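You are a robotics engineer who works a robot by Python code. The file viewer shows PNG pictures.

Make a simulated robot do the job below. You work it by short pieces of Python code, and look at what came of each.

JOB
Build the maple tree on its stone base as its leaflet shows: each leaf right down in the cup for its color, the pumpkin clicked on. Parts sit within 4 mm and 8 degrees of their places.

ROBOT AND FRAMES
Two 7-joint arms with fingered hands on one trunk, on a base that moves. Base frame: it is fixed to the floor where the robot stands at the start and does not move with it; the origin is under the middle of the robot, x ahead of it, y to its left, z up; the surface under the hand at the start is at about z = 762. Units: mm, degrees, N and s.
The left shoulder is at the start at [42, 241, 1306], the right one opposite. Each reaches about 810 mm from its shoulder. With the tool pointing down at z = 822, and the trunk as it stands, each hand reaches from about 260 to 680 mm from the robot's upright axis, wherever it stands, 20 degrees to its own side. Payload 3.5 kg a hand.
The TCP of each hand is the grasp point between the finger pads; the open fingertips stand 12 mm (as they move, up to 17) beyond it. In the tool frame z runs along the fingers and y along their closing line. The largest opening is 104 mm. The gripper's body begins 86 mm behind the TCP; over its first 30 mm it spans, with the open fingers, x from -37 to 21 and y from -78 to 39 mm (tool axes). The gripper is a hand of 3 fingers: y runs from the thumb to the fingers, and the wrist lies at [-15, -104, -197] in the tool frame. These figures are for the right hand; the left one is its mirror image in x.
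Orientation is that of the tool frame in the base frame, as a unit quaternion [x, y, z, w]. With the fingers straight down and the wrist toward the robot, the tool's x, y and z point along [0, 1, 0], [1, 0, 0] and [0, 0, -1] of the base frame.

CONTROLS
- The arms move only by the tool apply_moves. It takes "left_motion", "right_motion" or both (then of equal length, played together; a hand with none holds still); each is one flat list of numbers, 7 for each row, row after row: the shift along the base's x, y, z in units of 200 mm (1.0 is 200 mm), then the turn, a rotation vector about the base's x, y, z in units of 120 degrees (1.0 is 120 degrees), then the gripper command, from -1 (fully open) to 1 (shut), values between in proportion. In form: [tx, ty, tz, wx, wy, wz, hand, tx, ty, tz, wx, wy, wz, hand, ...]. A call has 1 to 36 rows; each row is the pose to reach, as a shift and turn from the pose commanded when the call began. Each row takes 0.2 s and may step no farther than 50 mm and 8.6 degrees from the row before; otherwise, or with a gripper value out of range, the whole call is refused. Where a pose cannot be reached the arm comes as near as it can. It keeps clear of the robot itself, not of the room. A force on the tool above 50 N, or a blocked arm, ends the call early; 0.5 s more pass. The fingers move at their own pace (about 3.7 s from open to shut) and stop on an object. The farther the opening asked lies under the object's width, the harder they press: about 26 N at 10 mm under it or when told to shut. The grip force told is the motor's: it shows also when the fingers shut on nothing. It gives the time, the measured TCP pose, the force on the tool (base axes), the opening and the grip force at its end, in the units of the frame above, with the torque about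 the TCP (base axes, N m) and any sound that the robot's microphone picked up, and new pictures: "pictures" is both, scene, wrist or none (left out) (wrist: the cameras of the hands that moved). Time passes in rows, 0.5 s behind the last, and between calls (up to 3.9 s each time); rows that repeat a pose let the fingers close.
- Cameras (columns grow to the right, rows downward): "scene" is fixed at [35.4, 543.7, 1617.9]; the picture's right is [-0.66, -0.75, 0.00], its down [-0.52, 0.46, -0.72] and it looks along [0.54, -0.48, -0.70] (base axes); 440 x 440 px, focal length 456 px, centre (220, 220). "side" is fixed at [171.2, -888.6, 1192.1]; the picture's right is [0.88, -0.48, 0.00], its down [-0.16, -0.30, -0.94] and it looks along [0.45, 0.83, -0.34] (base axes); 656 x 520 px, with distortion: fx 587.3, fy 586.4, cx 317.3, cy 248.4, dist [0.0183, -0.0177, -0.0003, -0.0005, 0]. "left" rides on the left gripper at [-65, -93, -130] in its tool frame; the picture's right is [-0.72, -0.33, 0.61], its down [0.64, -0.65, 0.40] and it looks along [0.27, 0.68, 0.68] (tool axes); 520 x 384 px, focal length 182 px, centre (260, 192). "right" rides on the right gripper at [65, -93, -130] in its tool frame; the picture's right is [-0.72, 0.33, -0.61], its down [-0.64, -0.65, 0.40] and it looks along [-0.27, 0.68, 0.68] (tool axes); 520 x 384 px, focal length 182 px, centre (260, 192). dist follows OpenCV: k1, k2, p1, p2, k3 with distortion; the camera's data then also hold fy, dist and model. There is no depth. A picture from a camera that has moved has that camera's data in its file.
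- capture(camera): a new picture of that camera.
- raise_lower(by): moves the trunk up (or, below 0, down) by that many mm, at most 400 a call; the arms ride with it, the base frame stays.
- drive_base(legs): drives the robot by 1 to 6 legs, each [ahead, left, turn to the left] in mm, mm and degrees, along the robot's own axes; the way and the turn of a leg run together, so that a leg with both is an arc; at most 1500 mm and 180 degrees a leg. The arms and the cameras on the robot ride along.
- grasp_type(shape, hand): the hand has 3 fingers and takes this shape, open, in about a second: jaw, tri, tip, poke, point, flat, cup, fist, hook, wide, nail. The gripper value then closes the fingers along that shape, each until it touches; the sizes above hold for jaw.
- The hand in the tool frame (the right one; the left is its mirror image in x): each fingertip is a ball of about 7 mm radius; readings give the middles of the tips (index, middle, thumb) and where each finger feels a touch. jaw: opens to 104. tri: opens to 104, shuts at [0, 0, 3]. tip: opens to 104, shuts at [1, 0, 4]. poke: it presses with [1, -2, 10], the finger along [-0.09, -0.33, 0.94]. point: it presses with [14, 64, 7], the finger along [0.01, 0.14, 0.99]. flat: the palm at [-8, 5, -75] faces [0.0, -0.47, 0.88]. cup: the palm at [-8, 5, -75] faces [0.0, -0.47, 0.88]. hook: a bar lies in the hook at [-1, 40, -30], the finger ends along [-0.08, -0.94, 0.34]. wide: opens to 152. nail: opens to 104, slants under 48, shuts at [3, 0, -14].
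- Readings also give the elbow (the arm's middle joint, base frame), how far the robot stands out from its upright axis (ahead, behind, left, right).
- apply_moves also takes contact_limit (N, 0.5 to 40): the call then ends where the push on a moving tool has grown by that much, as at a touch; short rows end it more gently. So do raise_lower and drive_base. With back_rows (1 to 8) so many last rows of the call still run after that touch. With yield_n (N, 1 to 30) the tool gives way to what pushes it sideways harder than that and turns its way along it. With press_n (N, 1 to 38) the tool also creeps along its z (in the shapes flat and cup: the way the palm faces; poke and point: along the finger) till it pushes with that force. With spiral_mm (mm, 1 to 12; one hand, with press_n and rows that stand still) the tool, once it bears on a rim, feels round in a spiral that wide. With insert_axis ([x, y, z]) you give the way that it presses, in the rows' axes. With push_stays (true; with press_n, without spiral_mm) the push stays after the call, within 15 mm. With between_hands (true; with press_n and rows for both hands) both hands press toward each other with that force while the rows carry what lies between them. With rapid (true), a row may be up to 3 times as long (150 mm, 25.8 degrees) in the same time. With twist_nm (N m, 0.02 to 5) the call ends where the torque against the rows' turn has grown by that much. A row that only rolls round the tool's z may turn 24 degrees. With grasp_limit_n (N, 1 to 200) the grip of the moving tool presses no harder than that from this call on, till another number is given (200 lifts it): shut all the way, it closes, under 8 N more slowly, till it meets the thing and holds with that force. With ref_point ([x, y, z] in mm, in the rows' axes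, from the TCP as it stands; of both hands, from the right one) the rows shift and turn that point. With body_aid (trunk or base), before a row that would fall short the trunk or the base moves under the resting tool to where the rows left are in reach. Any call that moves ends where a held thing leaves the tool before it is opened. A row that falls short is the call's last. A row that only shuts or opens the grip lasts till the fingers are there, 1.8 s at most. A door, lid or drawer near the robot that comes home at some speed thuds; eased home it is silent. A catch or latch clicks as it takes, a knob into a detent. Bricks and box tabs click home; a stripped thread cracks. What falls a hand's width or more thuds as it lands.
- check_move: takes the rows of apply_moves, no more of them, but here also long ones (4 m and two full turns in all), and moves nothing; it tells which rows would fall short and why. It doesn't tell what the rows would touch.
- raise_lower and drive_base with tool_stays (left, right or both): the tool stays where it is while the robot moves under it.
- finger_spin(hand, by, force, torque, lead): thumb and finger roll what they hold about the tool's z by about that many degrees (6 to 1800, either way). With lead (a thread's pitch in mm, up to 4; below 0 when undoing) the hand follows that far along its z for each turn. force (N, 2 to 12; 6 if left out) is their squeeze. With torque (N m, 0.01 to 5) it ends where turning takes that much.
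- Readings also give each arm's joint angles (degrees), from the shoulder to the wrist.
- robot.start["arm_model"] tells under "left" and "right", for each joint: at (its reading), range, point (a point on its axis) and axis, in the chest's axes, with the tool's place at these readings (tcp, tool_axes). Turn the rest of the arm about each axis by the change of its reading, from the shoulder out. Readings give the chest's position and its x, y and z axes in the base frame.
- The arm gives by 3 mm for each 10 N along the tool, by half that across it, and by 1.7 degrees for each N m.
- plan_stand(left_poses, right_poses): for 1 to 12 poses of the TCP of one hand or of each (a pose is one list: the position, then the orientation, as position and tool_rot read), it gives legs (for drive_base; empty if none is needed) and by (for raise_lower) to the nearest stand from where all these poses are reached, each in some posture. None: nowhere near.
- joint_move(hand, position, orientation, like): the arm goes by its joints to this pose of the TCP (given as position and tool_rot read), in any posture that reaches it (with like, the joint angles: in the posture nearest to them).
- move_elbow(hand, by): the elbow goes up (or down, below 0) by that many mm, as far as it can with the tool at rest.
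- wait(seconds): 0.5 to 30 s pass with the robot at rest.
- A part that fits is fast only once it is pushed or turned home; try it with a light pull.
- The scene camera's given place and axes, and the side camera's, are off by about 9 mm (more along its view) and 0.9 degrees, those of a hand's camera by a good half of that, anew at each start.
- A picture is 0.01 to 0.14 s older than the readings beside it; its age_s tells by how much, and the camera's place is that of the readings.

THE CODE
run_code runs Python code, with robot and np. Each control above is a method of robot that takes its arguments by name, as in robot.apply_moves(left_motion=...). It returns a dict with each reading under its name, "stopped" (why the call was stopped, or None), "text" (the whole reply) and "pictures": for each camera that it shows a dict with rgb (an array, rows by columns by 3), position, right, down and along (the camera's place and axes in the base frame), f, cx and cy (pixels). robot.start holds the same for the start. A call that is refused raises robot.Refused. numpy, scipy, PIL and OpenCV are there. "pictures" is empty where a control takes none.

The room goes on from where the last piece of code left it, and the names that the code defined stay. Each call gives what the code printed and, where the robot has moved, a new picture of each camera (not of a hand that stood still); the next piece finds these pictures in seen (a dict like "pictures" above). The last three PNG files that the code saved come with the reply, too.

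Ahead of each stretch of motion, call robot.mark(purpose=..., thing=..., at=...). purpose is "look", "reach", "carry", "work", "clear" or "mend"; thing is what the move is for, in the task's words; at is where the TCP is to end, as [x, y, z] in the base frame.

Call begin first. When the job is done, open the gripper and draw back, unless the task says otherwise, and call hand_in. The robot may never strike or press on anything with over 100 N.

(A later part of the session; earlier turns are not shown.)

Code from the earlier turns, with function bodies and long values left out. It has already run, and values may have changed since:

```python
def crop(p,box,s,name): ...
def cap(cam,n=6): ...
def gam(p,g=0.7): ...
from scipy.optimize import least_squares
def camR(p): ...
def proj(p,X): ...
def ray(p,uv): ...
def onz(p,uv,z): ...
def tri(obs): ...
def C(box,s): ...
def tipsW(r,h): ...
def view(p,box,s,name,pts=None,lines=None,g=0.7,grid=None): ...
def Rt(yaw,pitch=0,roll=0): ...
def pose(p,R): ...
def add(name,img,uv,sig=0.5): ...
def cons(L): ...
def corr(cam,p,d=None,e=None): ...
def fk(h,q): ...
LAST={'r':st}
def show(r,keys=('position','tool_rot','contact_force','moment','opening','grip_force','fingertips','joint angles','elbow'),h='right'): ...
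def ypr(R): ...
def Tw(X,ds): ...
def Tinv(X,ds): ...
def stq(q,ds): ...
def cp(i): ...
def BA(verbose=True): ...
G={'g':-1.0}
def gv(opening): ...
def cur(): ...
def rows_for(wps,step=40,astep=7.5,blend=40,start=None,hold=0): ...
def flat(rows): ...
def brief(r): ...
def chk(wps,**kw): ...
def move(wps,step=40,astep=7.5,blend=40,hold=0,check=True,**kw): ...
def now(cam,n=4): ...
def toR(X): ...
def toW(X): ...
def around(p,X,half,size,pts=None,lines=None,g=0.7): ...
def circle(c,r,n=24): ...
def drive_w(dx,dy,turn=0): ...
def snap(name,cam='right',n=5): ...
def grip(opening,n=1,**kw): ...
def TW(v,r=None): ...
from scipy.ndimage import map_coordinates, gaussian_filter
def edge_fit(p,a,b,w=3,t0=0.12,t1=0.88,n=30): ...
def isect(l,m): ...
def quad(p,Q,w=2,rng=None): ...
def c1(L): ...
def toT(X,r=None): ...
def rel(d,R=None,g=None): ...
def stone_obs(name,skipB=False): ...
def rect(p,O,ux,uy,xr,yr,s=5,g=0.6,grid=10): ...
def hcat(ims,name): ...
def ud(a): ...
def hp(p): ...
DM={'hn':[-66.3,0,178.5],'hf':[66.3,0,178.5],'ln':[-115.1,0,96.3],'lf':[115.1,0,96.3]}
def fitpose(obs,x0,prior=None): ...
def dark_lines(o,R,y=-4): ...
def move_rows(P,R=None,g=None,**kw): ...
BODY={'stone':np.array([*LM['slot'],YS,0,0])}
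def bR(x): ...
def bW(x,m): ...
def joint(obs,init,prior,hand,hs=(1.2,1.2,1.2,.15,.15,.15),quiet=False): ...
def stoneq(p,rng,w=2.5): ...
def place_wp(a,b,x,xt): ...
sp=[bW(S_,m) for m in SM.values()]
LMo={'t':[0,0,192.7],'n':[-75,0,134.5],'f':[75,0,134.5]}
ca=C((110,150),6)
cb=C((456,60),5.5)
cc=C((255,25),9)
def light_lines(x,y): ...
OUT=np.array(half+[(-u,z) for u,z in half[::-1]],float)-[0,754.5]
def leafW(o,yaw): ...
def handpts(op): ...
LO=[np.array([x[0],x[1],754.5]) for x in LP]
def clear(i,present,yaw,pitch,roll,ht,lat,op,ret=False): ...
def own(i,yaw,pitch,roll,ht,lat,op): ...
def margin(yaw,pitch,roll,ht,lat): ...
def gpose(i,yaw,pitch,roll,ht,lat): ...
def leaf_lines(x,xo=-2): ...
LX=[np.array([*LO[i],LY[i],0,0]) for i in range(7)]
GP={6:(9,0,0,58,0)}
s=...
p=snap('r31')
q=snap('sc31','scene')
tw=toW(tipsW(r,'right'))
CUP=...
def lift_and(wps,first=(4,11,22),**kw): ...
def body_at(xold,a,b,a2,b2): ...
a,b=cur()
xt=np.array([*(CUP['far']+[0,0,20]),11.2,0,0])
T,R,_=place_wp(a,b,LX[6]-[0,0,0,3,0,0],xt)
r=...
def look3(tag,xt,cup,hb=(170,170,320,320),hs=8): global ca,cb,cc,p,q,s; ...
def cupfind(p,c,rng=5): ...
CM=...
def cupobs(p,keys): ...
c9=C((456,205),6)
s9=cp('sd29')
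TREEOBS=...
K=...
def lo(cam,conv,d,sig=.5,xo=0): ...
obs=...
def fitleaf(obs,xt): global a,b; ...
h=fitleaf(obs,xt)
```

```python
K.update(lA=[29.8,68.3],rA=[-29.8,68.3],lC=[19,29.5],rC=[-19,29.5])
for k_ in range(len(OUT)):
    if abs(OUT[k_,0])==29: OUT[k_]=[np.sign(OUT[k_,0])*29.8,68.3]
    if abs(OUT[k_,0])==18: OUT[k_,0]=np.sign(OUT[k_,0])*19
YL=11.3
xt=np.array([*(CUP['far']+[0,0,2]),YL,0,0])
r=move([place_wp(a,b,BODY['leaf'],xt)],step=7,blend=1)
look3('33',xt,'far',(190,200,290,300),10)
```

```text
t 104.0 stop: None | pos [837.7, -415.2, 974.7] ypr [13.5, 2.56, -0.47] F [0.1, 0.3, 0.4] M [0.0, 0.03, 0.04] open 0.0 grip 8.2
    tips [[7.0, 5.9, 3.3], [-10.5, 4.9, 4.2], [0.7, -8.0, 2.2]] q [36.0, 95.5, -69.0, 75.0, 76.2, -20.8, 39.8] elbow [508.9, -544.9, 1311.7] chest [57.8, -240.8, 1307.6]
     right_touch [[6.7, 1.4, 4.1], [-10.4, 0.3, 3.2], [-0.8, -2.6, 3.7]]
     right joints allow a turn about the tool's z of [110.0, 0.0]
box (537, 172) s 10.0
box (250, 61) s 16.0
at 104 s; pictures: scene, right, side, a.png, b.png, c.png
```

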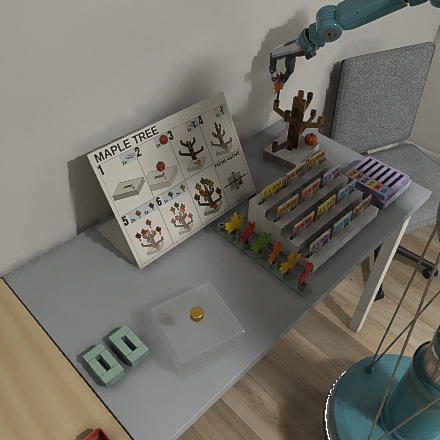

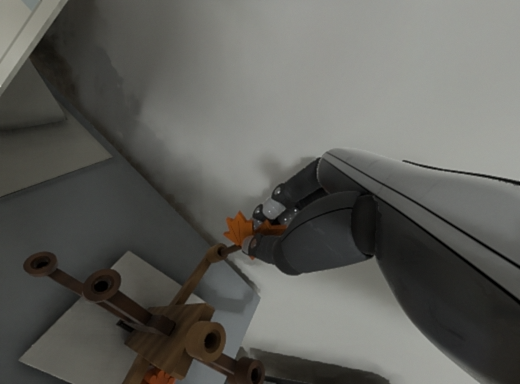

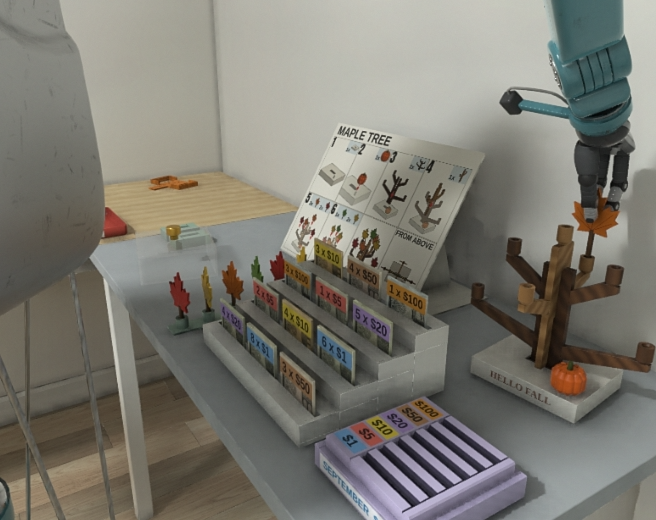

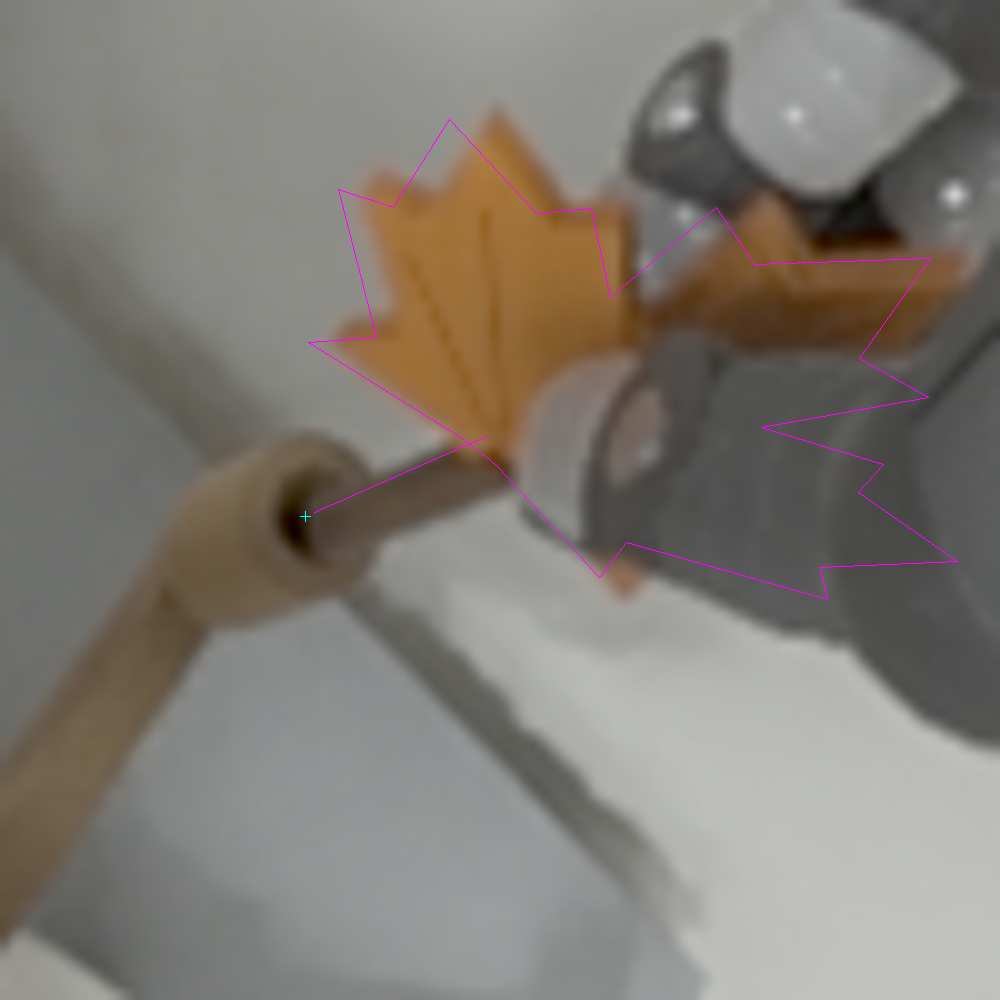

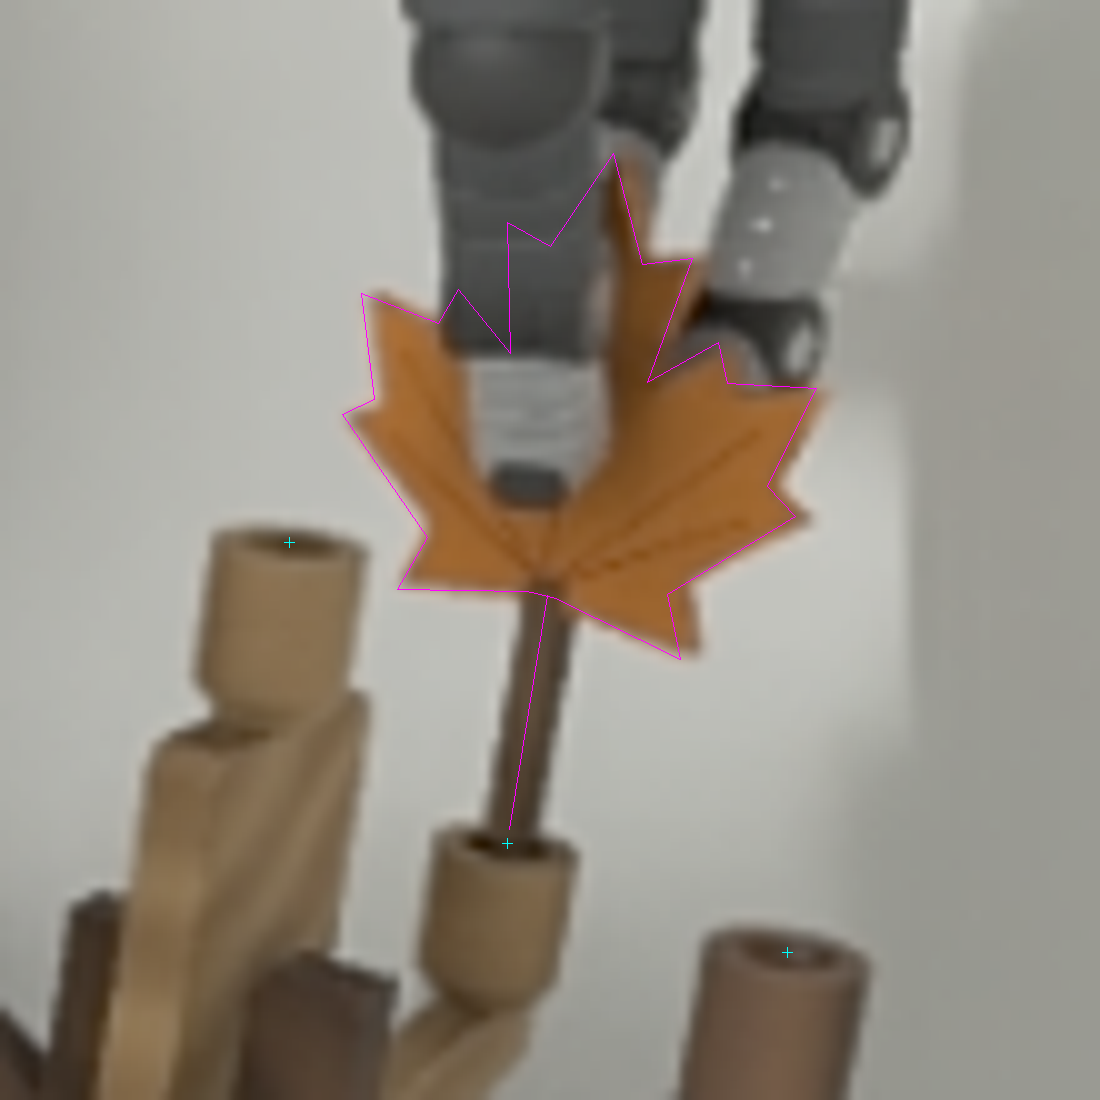

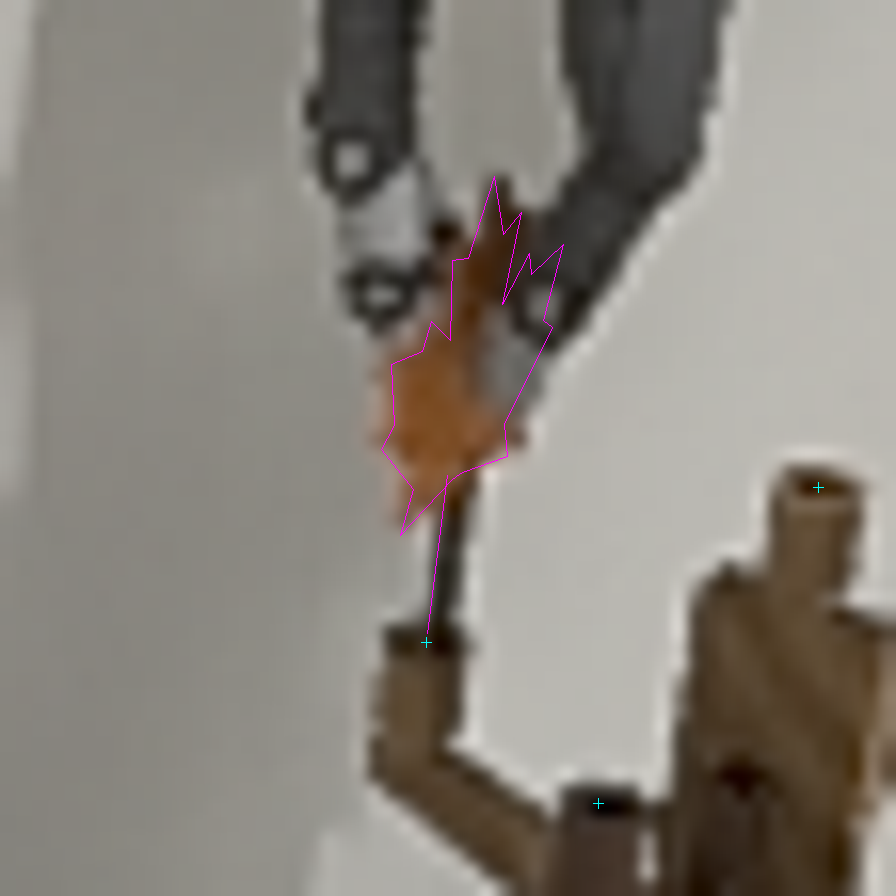

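```python
def wtri(obs,z=None):
    X0=tri([(c,uv) for c,uv,_ in obs])[0]
    f=lambda X:np.concatenate([(proj(c,X)[0]-uv)/sg for c,uv,sg in obs]+([[(X[2]-z[0])/z[1]]] if z else []))
    return least_squares(f,X0).x
F=wtri([(p,ca(337,534),np.array([.5,.4])),(s,cb(514,833),np.array([.2,.7])),(q,cc(441,632),np.array([.3,2]))])
Cc=wtri([(p,ca(311,513),.4),(s,cb(506,843),.3),(q,cc(427,642),.4)])
print(F,Cc,F-Cc); d=Cc-F
robot.mark(purpose='work',thing='orange leaf',at=[839,-413,953])
r=move_rows([[d[0],d[1],0],[d[0],d[1],-1]]+[[d[0],d[1],-z] for z in(3,6,9,12,15,18,21,24,27)],contact_limit=2.5)
xt[2]=914.5+r['right_position'][2]-974.7; print('foot depth',CUP['far'][2]-xt[2])
look3('34',xt,'far',(190,200,290,300),10)
```

```text
[ 836.3 -417.2  915.8] [ 838.3 -415.1  912.1] [-2.  -2.1  3.7]
t 106.8 stop: stopped in row 11 (right hand): the force on the tool changed by as much as was asked; the commanded pose now lies on the row's line, as far along as the tool got | pos [840.5, -413.4, 953.2] ypr [13.5, 2.63, -0.56] F [0.2, 0.9, 1.4] M [-0.02, -0.02, 0.0] open 0.0 grip 7.8
    tips [[7.0, 5.9, 3.3], [-10.5, 4.9, 4.2], [0.7, -8.0, 2.2]] q [35.1, 92.3, -69.5, 72.0, 74.5, -19.3, 40.9] elbow [511.5, -539.7, 1296.1] chest [57.6, -240.7, 1307.6]
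     right_touch [[6.9, 1.9, 4.2], [-11.6, -0.2, 3.7], [-0.9, -2.6, 2.3]]
     right joints allow a turn about the tool's z of [0.0, 0.0]
     stopped in row 11 (right hand) the force on the tool changed by as much as was asked; the commanded pose now lies on the row's line, as far along as the tool got
foot depth 18.854113688312964
box (537, 172) s 10.0
box (250, 61) s 16.0
at 107 s; pictures: scene, right, side, a.png, b.png, c.png
```

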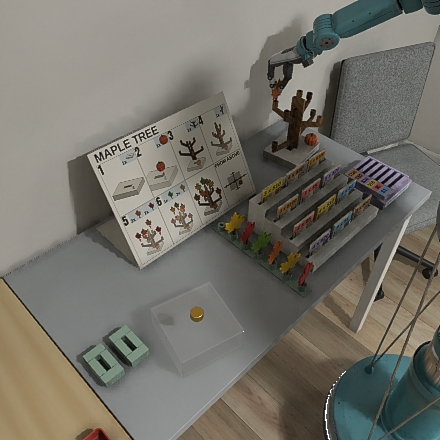

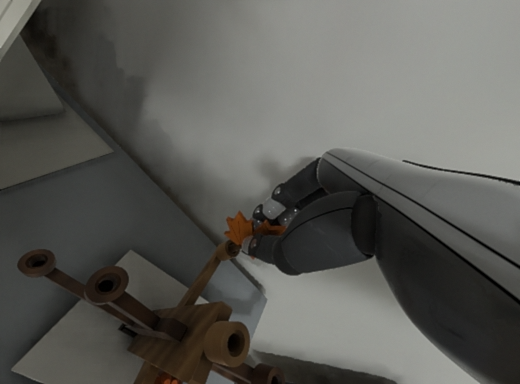

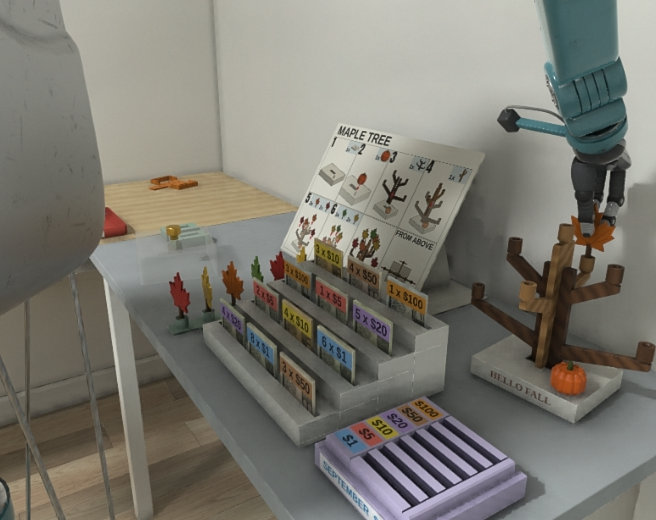

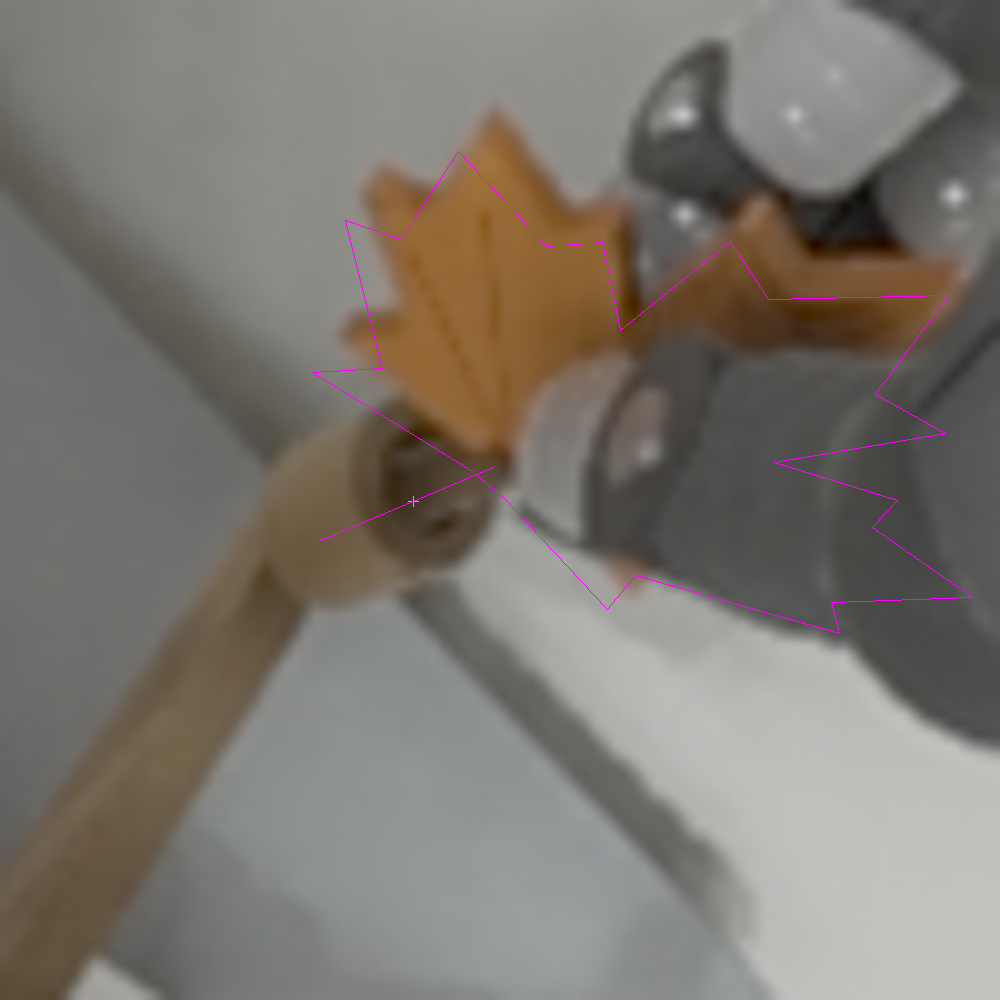

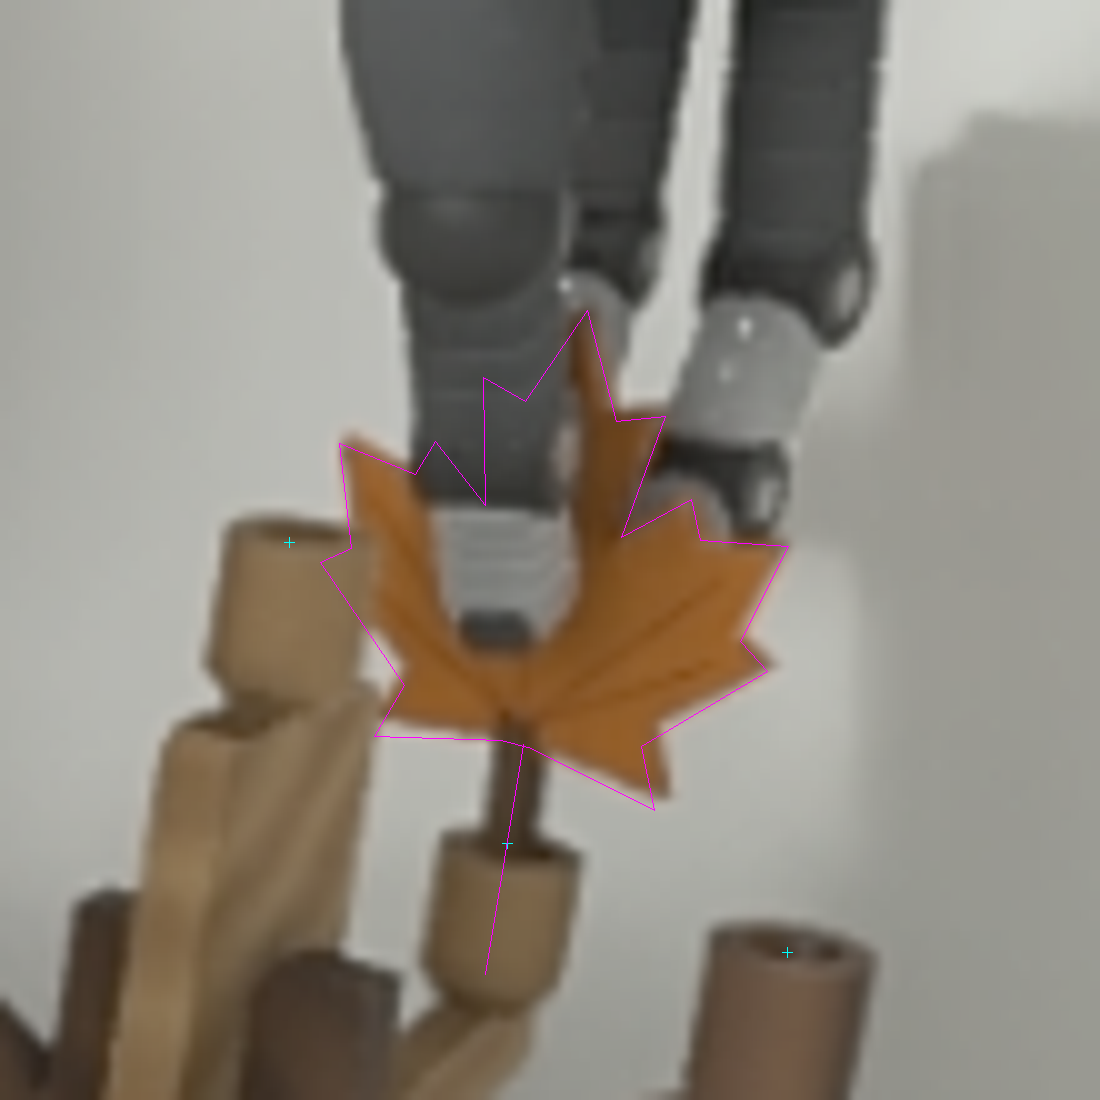

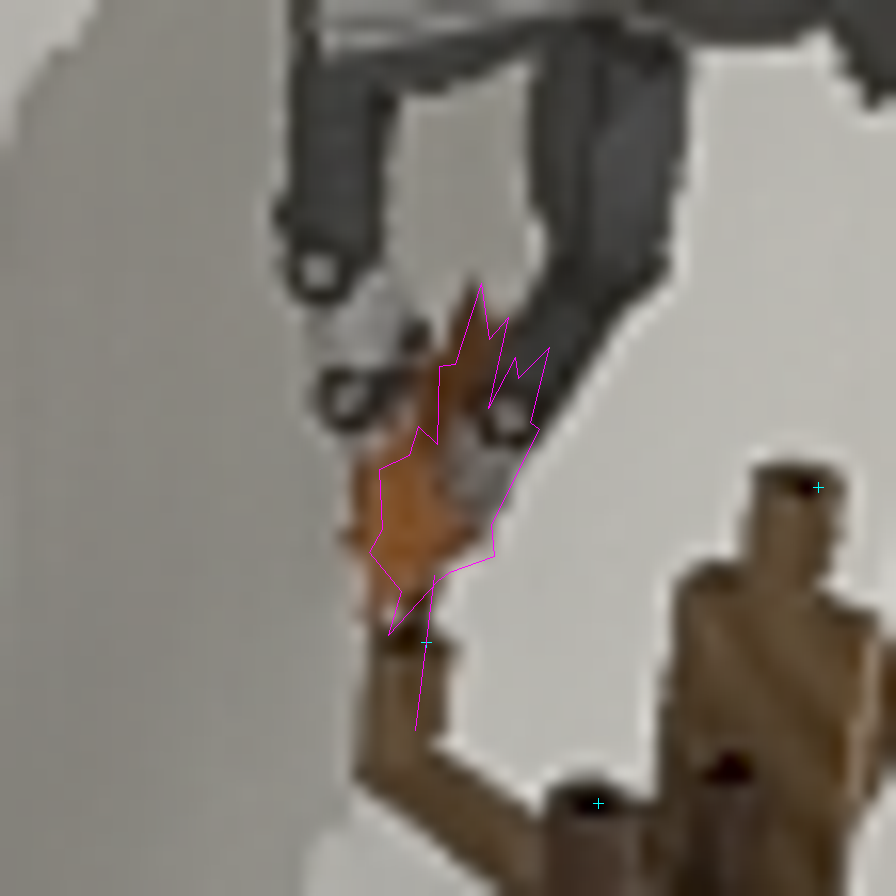

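```python
def release(op=24):
    g=gv(op); r=robot.apply_moves(right_motion=[0,0,0,0,0,0,g]); G['g']=g; brief(r); assert 'right_touch' not in r,'still touching'; return r
def to_leaf(i,name,zup,zpre=876,op=14,via=(690,-190,1010)):
    global T,R,r
    T,R=gpose(i,*GP[i]); T=toR(T); a,b=cur()
    robot.mark(purpose='reach',thing=name,at=[float(x) for x in T])
    r=move([([a[0],a[1],zup],None,None),(via,R,gv(op)),([T[0],T[1],945],None,None),([T[0],T[1],zpre],None,None)],step=42,blend=28)
def lookrack(tag,i,present):
    global p,s,q,ca
    p=snap('r'+tag); s=snap('sd'+tag,'side'); q=snap('sc'+tag,'scene'); tw=toW(tipsW(LAST['r'],'right')); L=sum([leaf_lines(LX[j]) for j in present if abs(j-i)<=1],[])
    view(p,(110,164,330,384),5.5,'a.png',pts=tw,lines=L,g=0.55); ca=C((110,164),5.5)
    hcat([around(q,LO[i]+[0,0,70],40,640,pts=tw,lines=L)[0],around(s,LO[i]+[0,0,70],50,640,pts=tw,lines=L)[0]],'b.png')
def looktree(name='c.png'):
    L=sum([leaf_lines(np.array([*(CUP[k]-[0,0,18]),YL,0,0])) for k in DONE],[])
    hcat([view(s,(446,165,656,425),4,None,pts=list(CUP.values())+sp[:4],lines=L),view(q,(250,55,330,175),7,None,pts=list(CUP.values()),lines=L)],name)
DONE=['far']
robot.mark(purpose='clear',thing='orange leaf',at=[840,-413,1040])
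release(24)
GP[4]=(9,5,-15,60,12)
to_leaf(4,'red leaf',1045)
lookrack('35',4,[0,1,2,3,4,5]); looktree()
```

```text
t 108.2 stop: None | pos [839.4, -413.5, 953.2] ypr [13.5, 2.45, -0.7] F [0.0, 0.7, 1.0] M [0.01, -0.03, -0.01] open 21.6 grip 0.0
    tips [[6.0, 18.6, 3.9], [-10.7, 18.7, 3.3], [-0.2, -19.9, 2.9]] q [35.0, 92.5, -69.6, 72.2, 74.4, -19.1, 41.1] elbow [516.0, -537.7, 1299.2] chest [57.8, -240.8, 1307.6]
     left_mean force [-0.29, 0.21, -0.08]
     right_mean force [0.23, 0.19, 0.35]
     right joints allow a turn about the tool's z of [0.0, 0.0]
t 112.0 stop: None | pos [561.4, -16.8, 875.7] ypr [9.14, 5.25, -15.35] F [-0.4, -0.1, 0.2] M [0.02, 0.03, -0.01] open 13.8 grip 0.1
    tips [[6.4, 14.2, 4.3], [-11.5, 14.8, 3.8], [-0.6, -14.6, 2.7]] q [48.3, 26.7, -68.8, 81.9, 9.8, -99.3, 88.9] elbow [476.0, -271.5, 1115.0] chest [57.9, -240.7, 1307.1]
     right joints allow a turn about the tool's z of [60.0, -150.0]
box (208, 188) s 8.0
box (230, 213) s 6.4
at 112 s; pictures: scene, right, side, a.png, b.png, c.png
```

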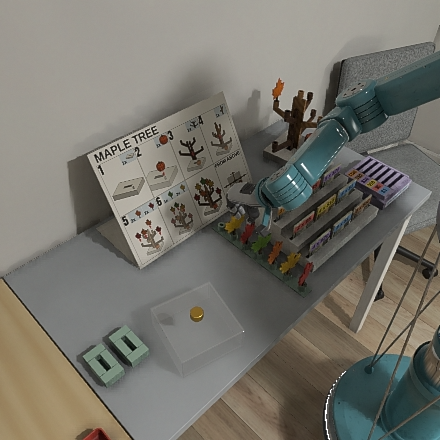

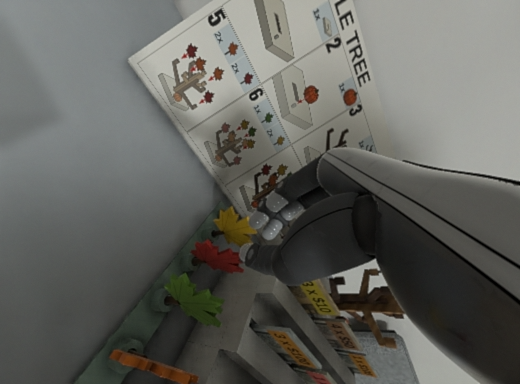

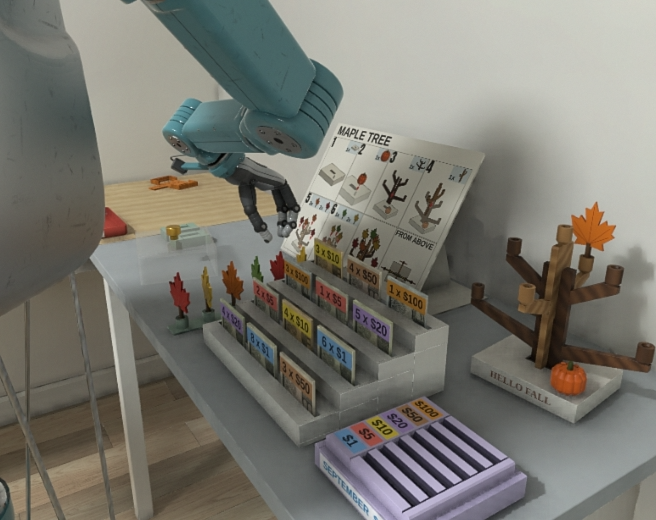

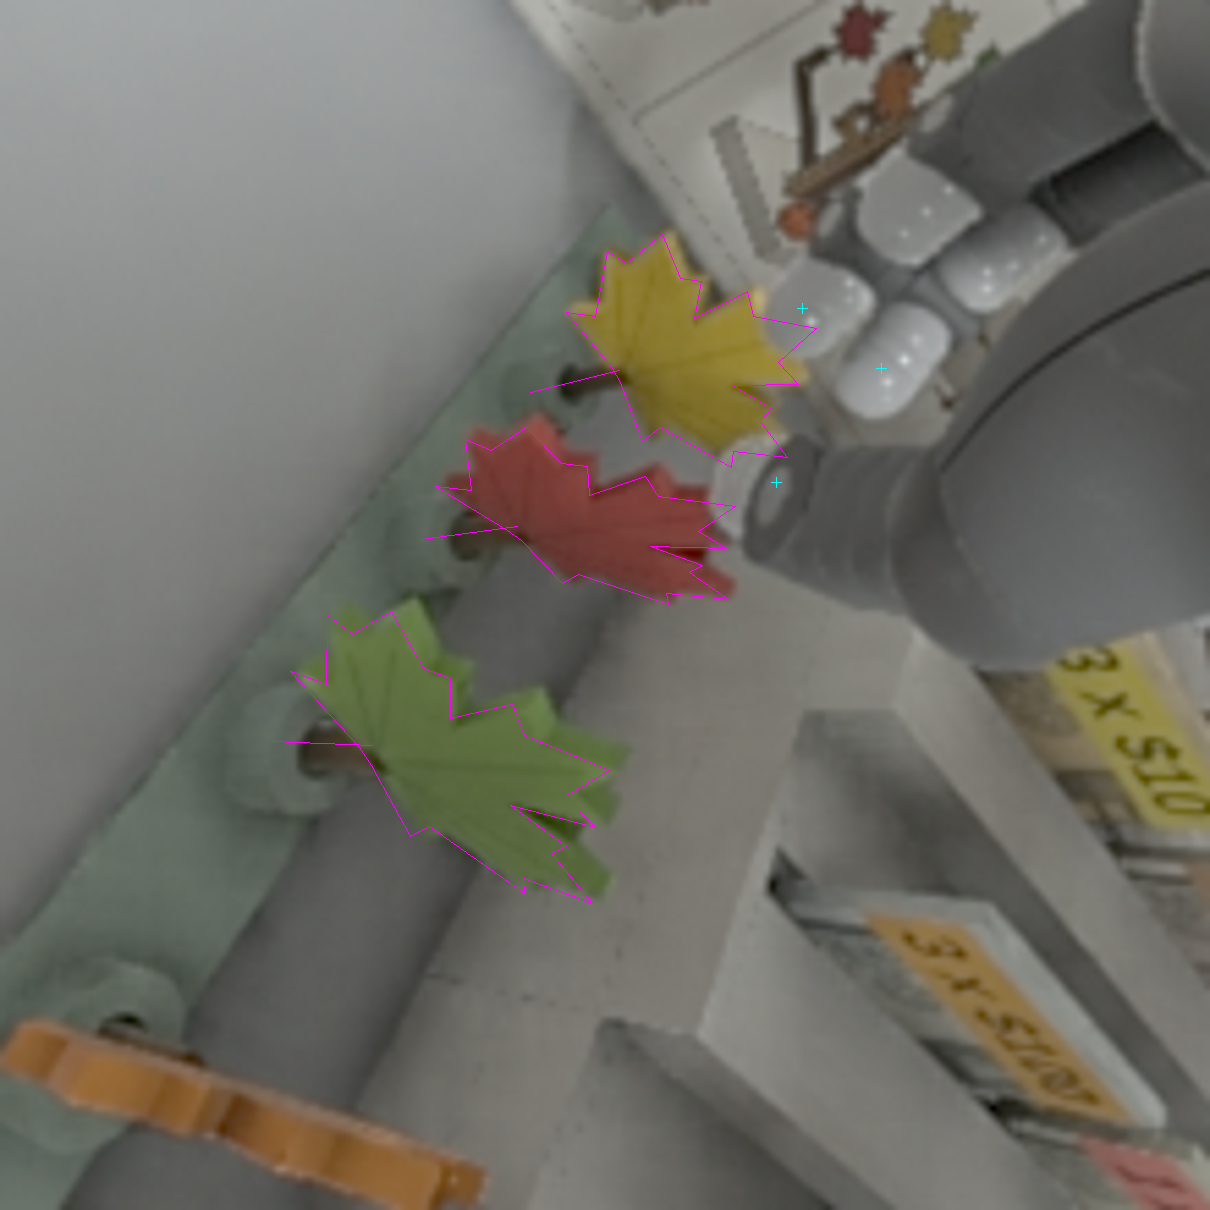

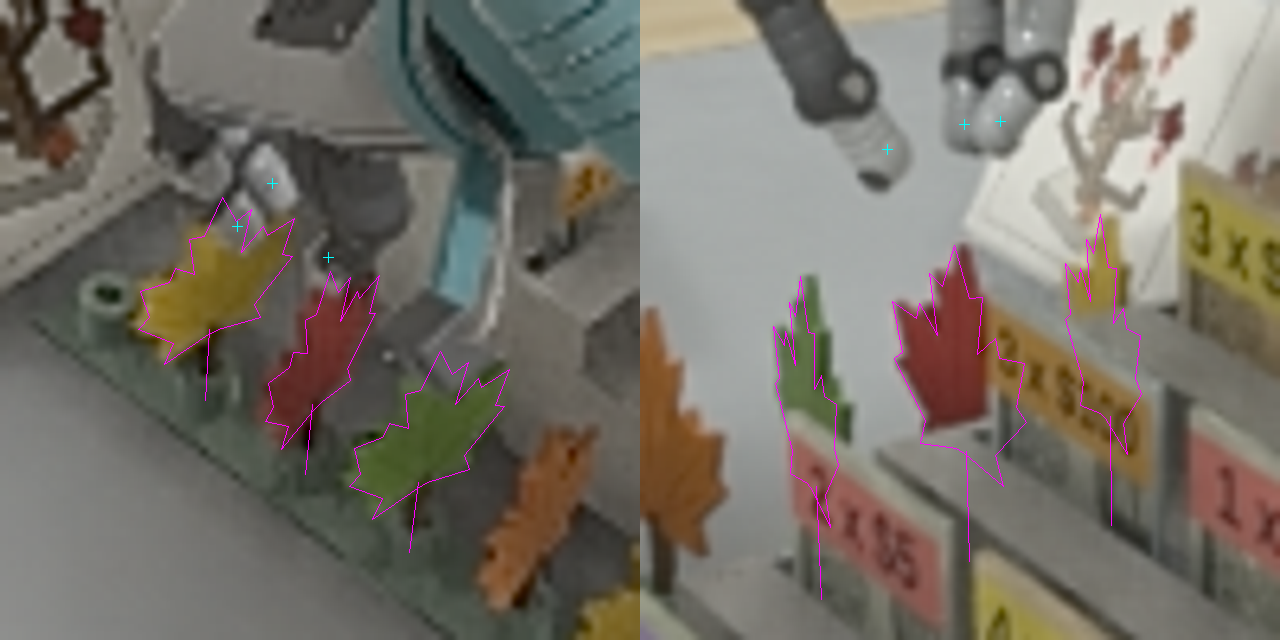

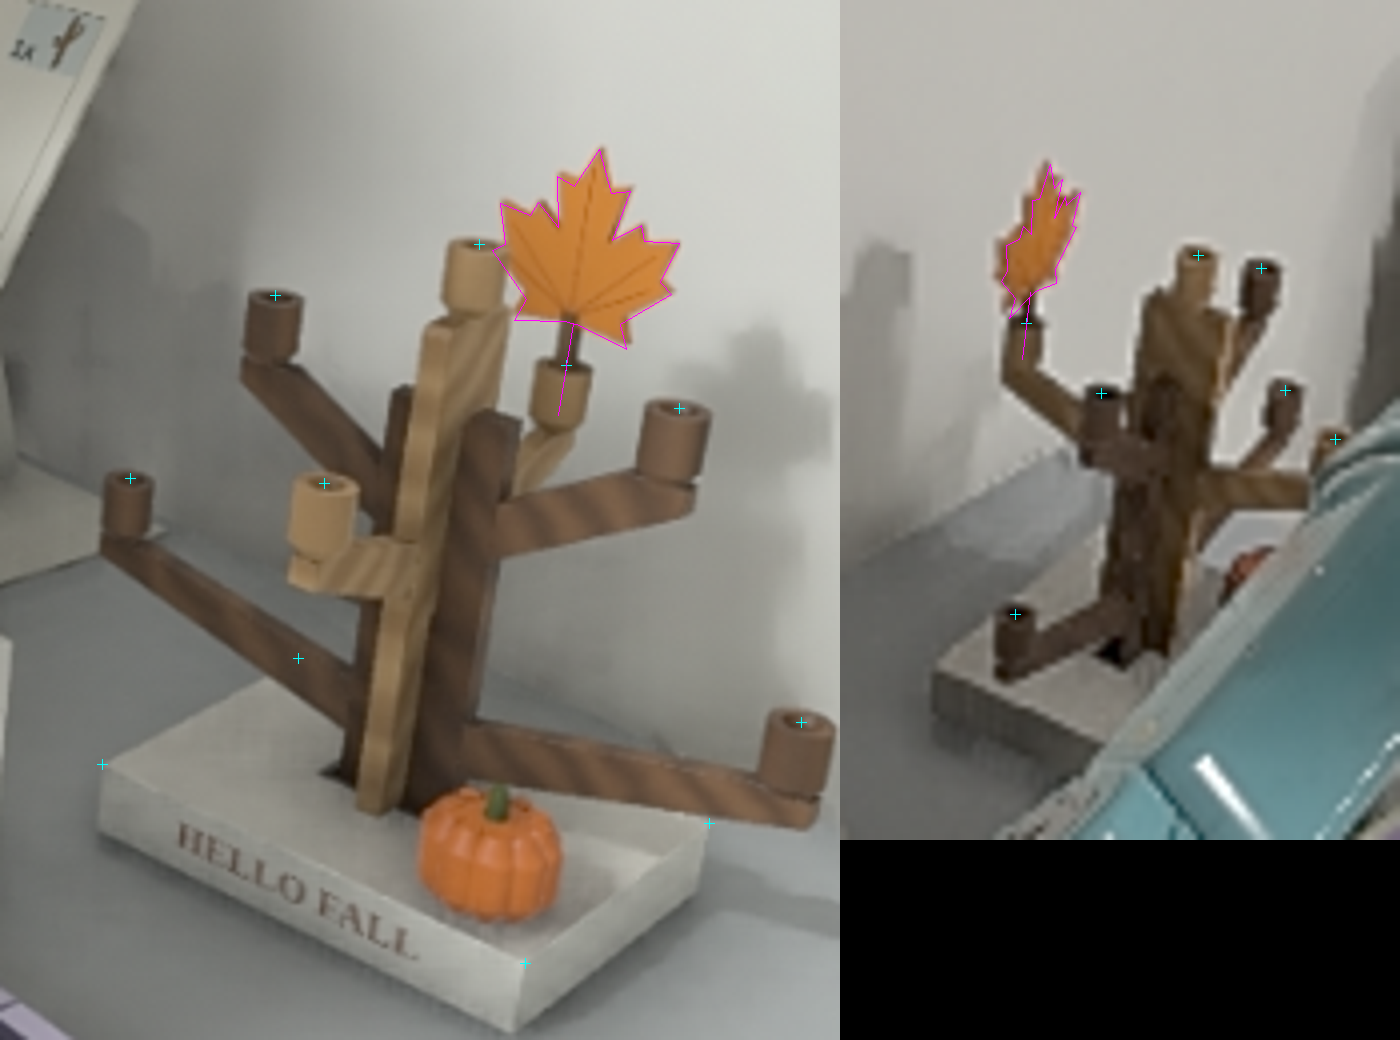

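```python
def descend(T,R): return move([([T[0],T[1],862],R,None),(T,None,None)],step=5,blend=1,contact_limit=2.5)
print(T); r=descend(T,R)
lookrack('36',4,[0,1,2,3,4,5])
```

```text
[559.8 -20.2 817.4]
t 115.1 stop: None | pos [557.0, -22.7, 816.6] ypr [9.24, 4.95, -14.84] F [-1.1, 0.2, 0.3] M [0.0, -0.01, 0.03] open 13.8 grip 0.1
    tips [[6.4, 14.2, 4.3], [-11.5, 14.8, 3.8], [-0.6, -14.6, 2.7]] q [44.9, 23.8, -71.3, 72.5, 7.5, -90.6, 92.6] elbow [459.5, -269.1, 1097.6] chest [57.8, -240.8, 1307.8]
     right joints allow a turn about the tool's z of [50.0, -140.0]
box (208, 188) s 8.0
box (230, 213) s 6.4
at 115 s; pictures: scene, right, side, a.png, b.png
```

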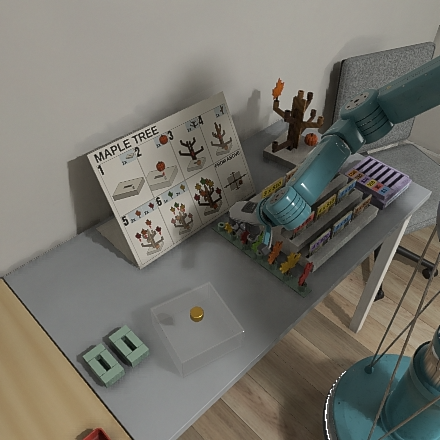

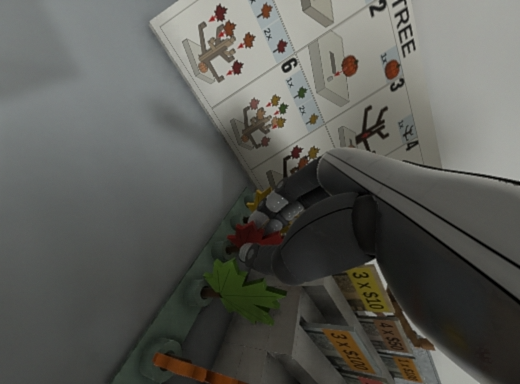

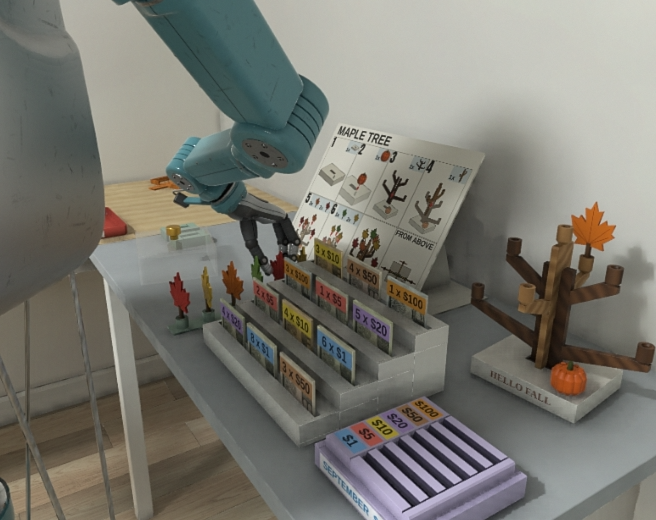

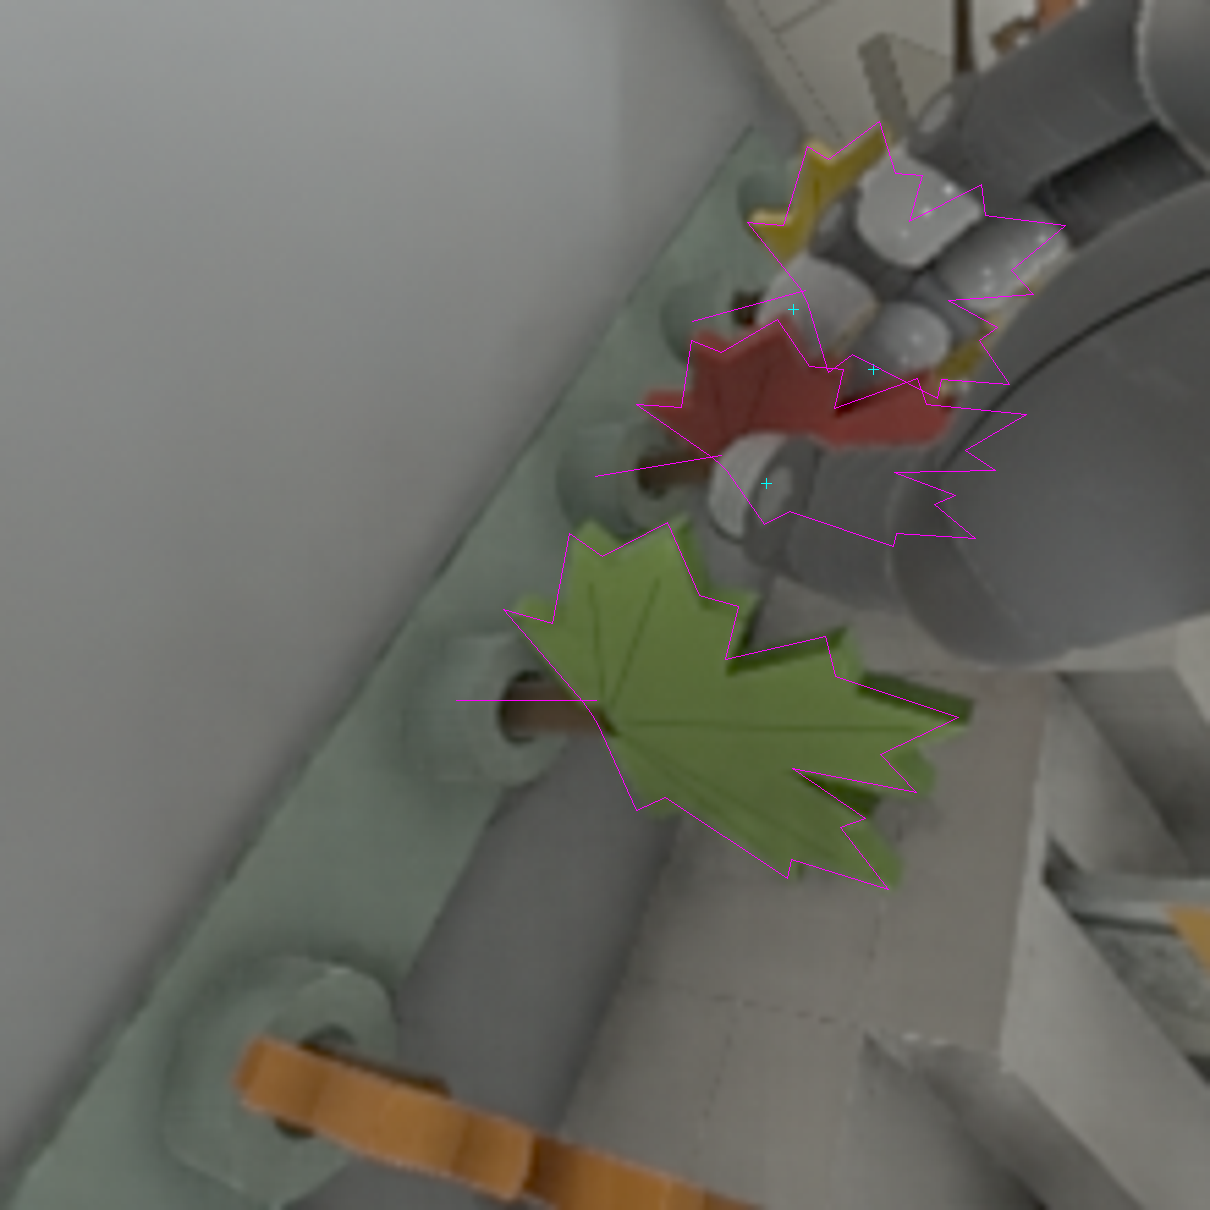

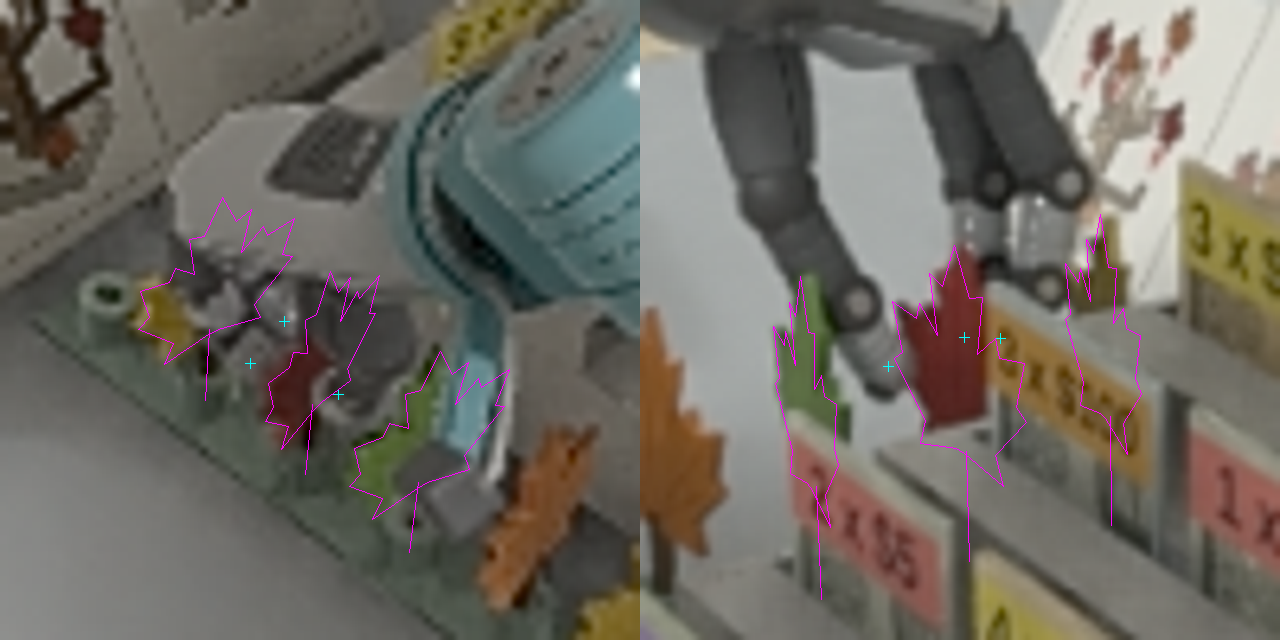

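```python
def close_at(d,n=5):
    r=robot.apply_moves(right_motion=[d[0]/200,d[1]/200,d[2]/200,0,0,0,1.0]*n,grasp_limit_n=8); G['g']=1.0; brief(r); return r
print(hp(p)[0])
r=close_at([2.3,1,0])
lookrack('37',4,[0,1,2,3,4,5]); print(hp(p)[0])
```

```text
[556.5 -23.2 816.3]
t 116.5 stop: None | pos [559.2, -21.4, 816.4] ypr [9.24, 4.95, -14.84] F [-0.2, -0.1, 0.1] M [0.02, -0.04, 0.01] open 0.2 grip 8.3
    tips [[5.9, 7.2, 4.7], [-10.5, 7.6, 4.1], [0.9, -7.4, 3.1]] q [45.1, 23.6, -71.2, 71.8, 7.5, -90.1, 92.4] elbow [457.8, -267.1, 1100.3] chest [57.8, -240.8, 1307.8]
     left_mean force [0.05, 0.02, -0.07]
     right_mean force [-0.11, 0.13, 0.34]
     right_touch [[6.7, 2.1, 3.4], [-10.7, 2.0, 4.2], [-0.2, -3.4, 3.5]]
     right joints allow a turn about the tool's z of [40.0, -140.0]
box (208, 188) s 8.0
box (230, 213) s 6.4
[558.9 -23.1 816.6]
at 117 s; pictures: scene, right, side, a.png, b.png
```

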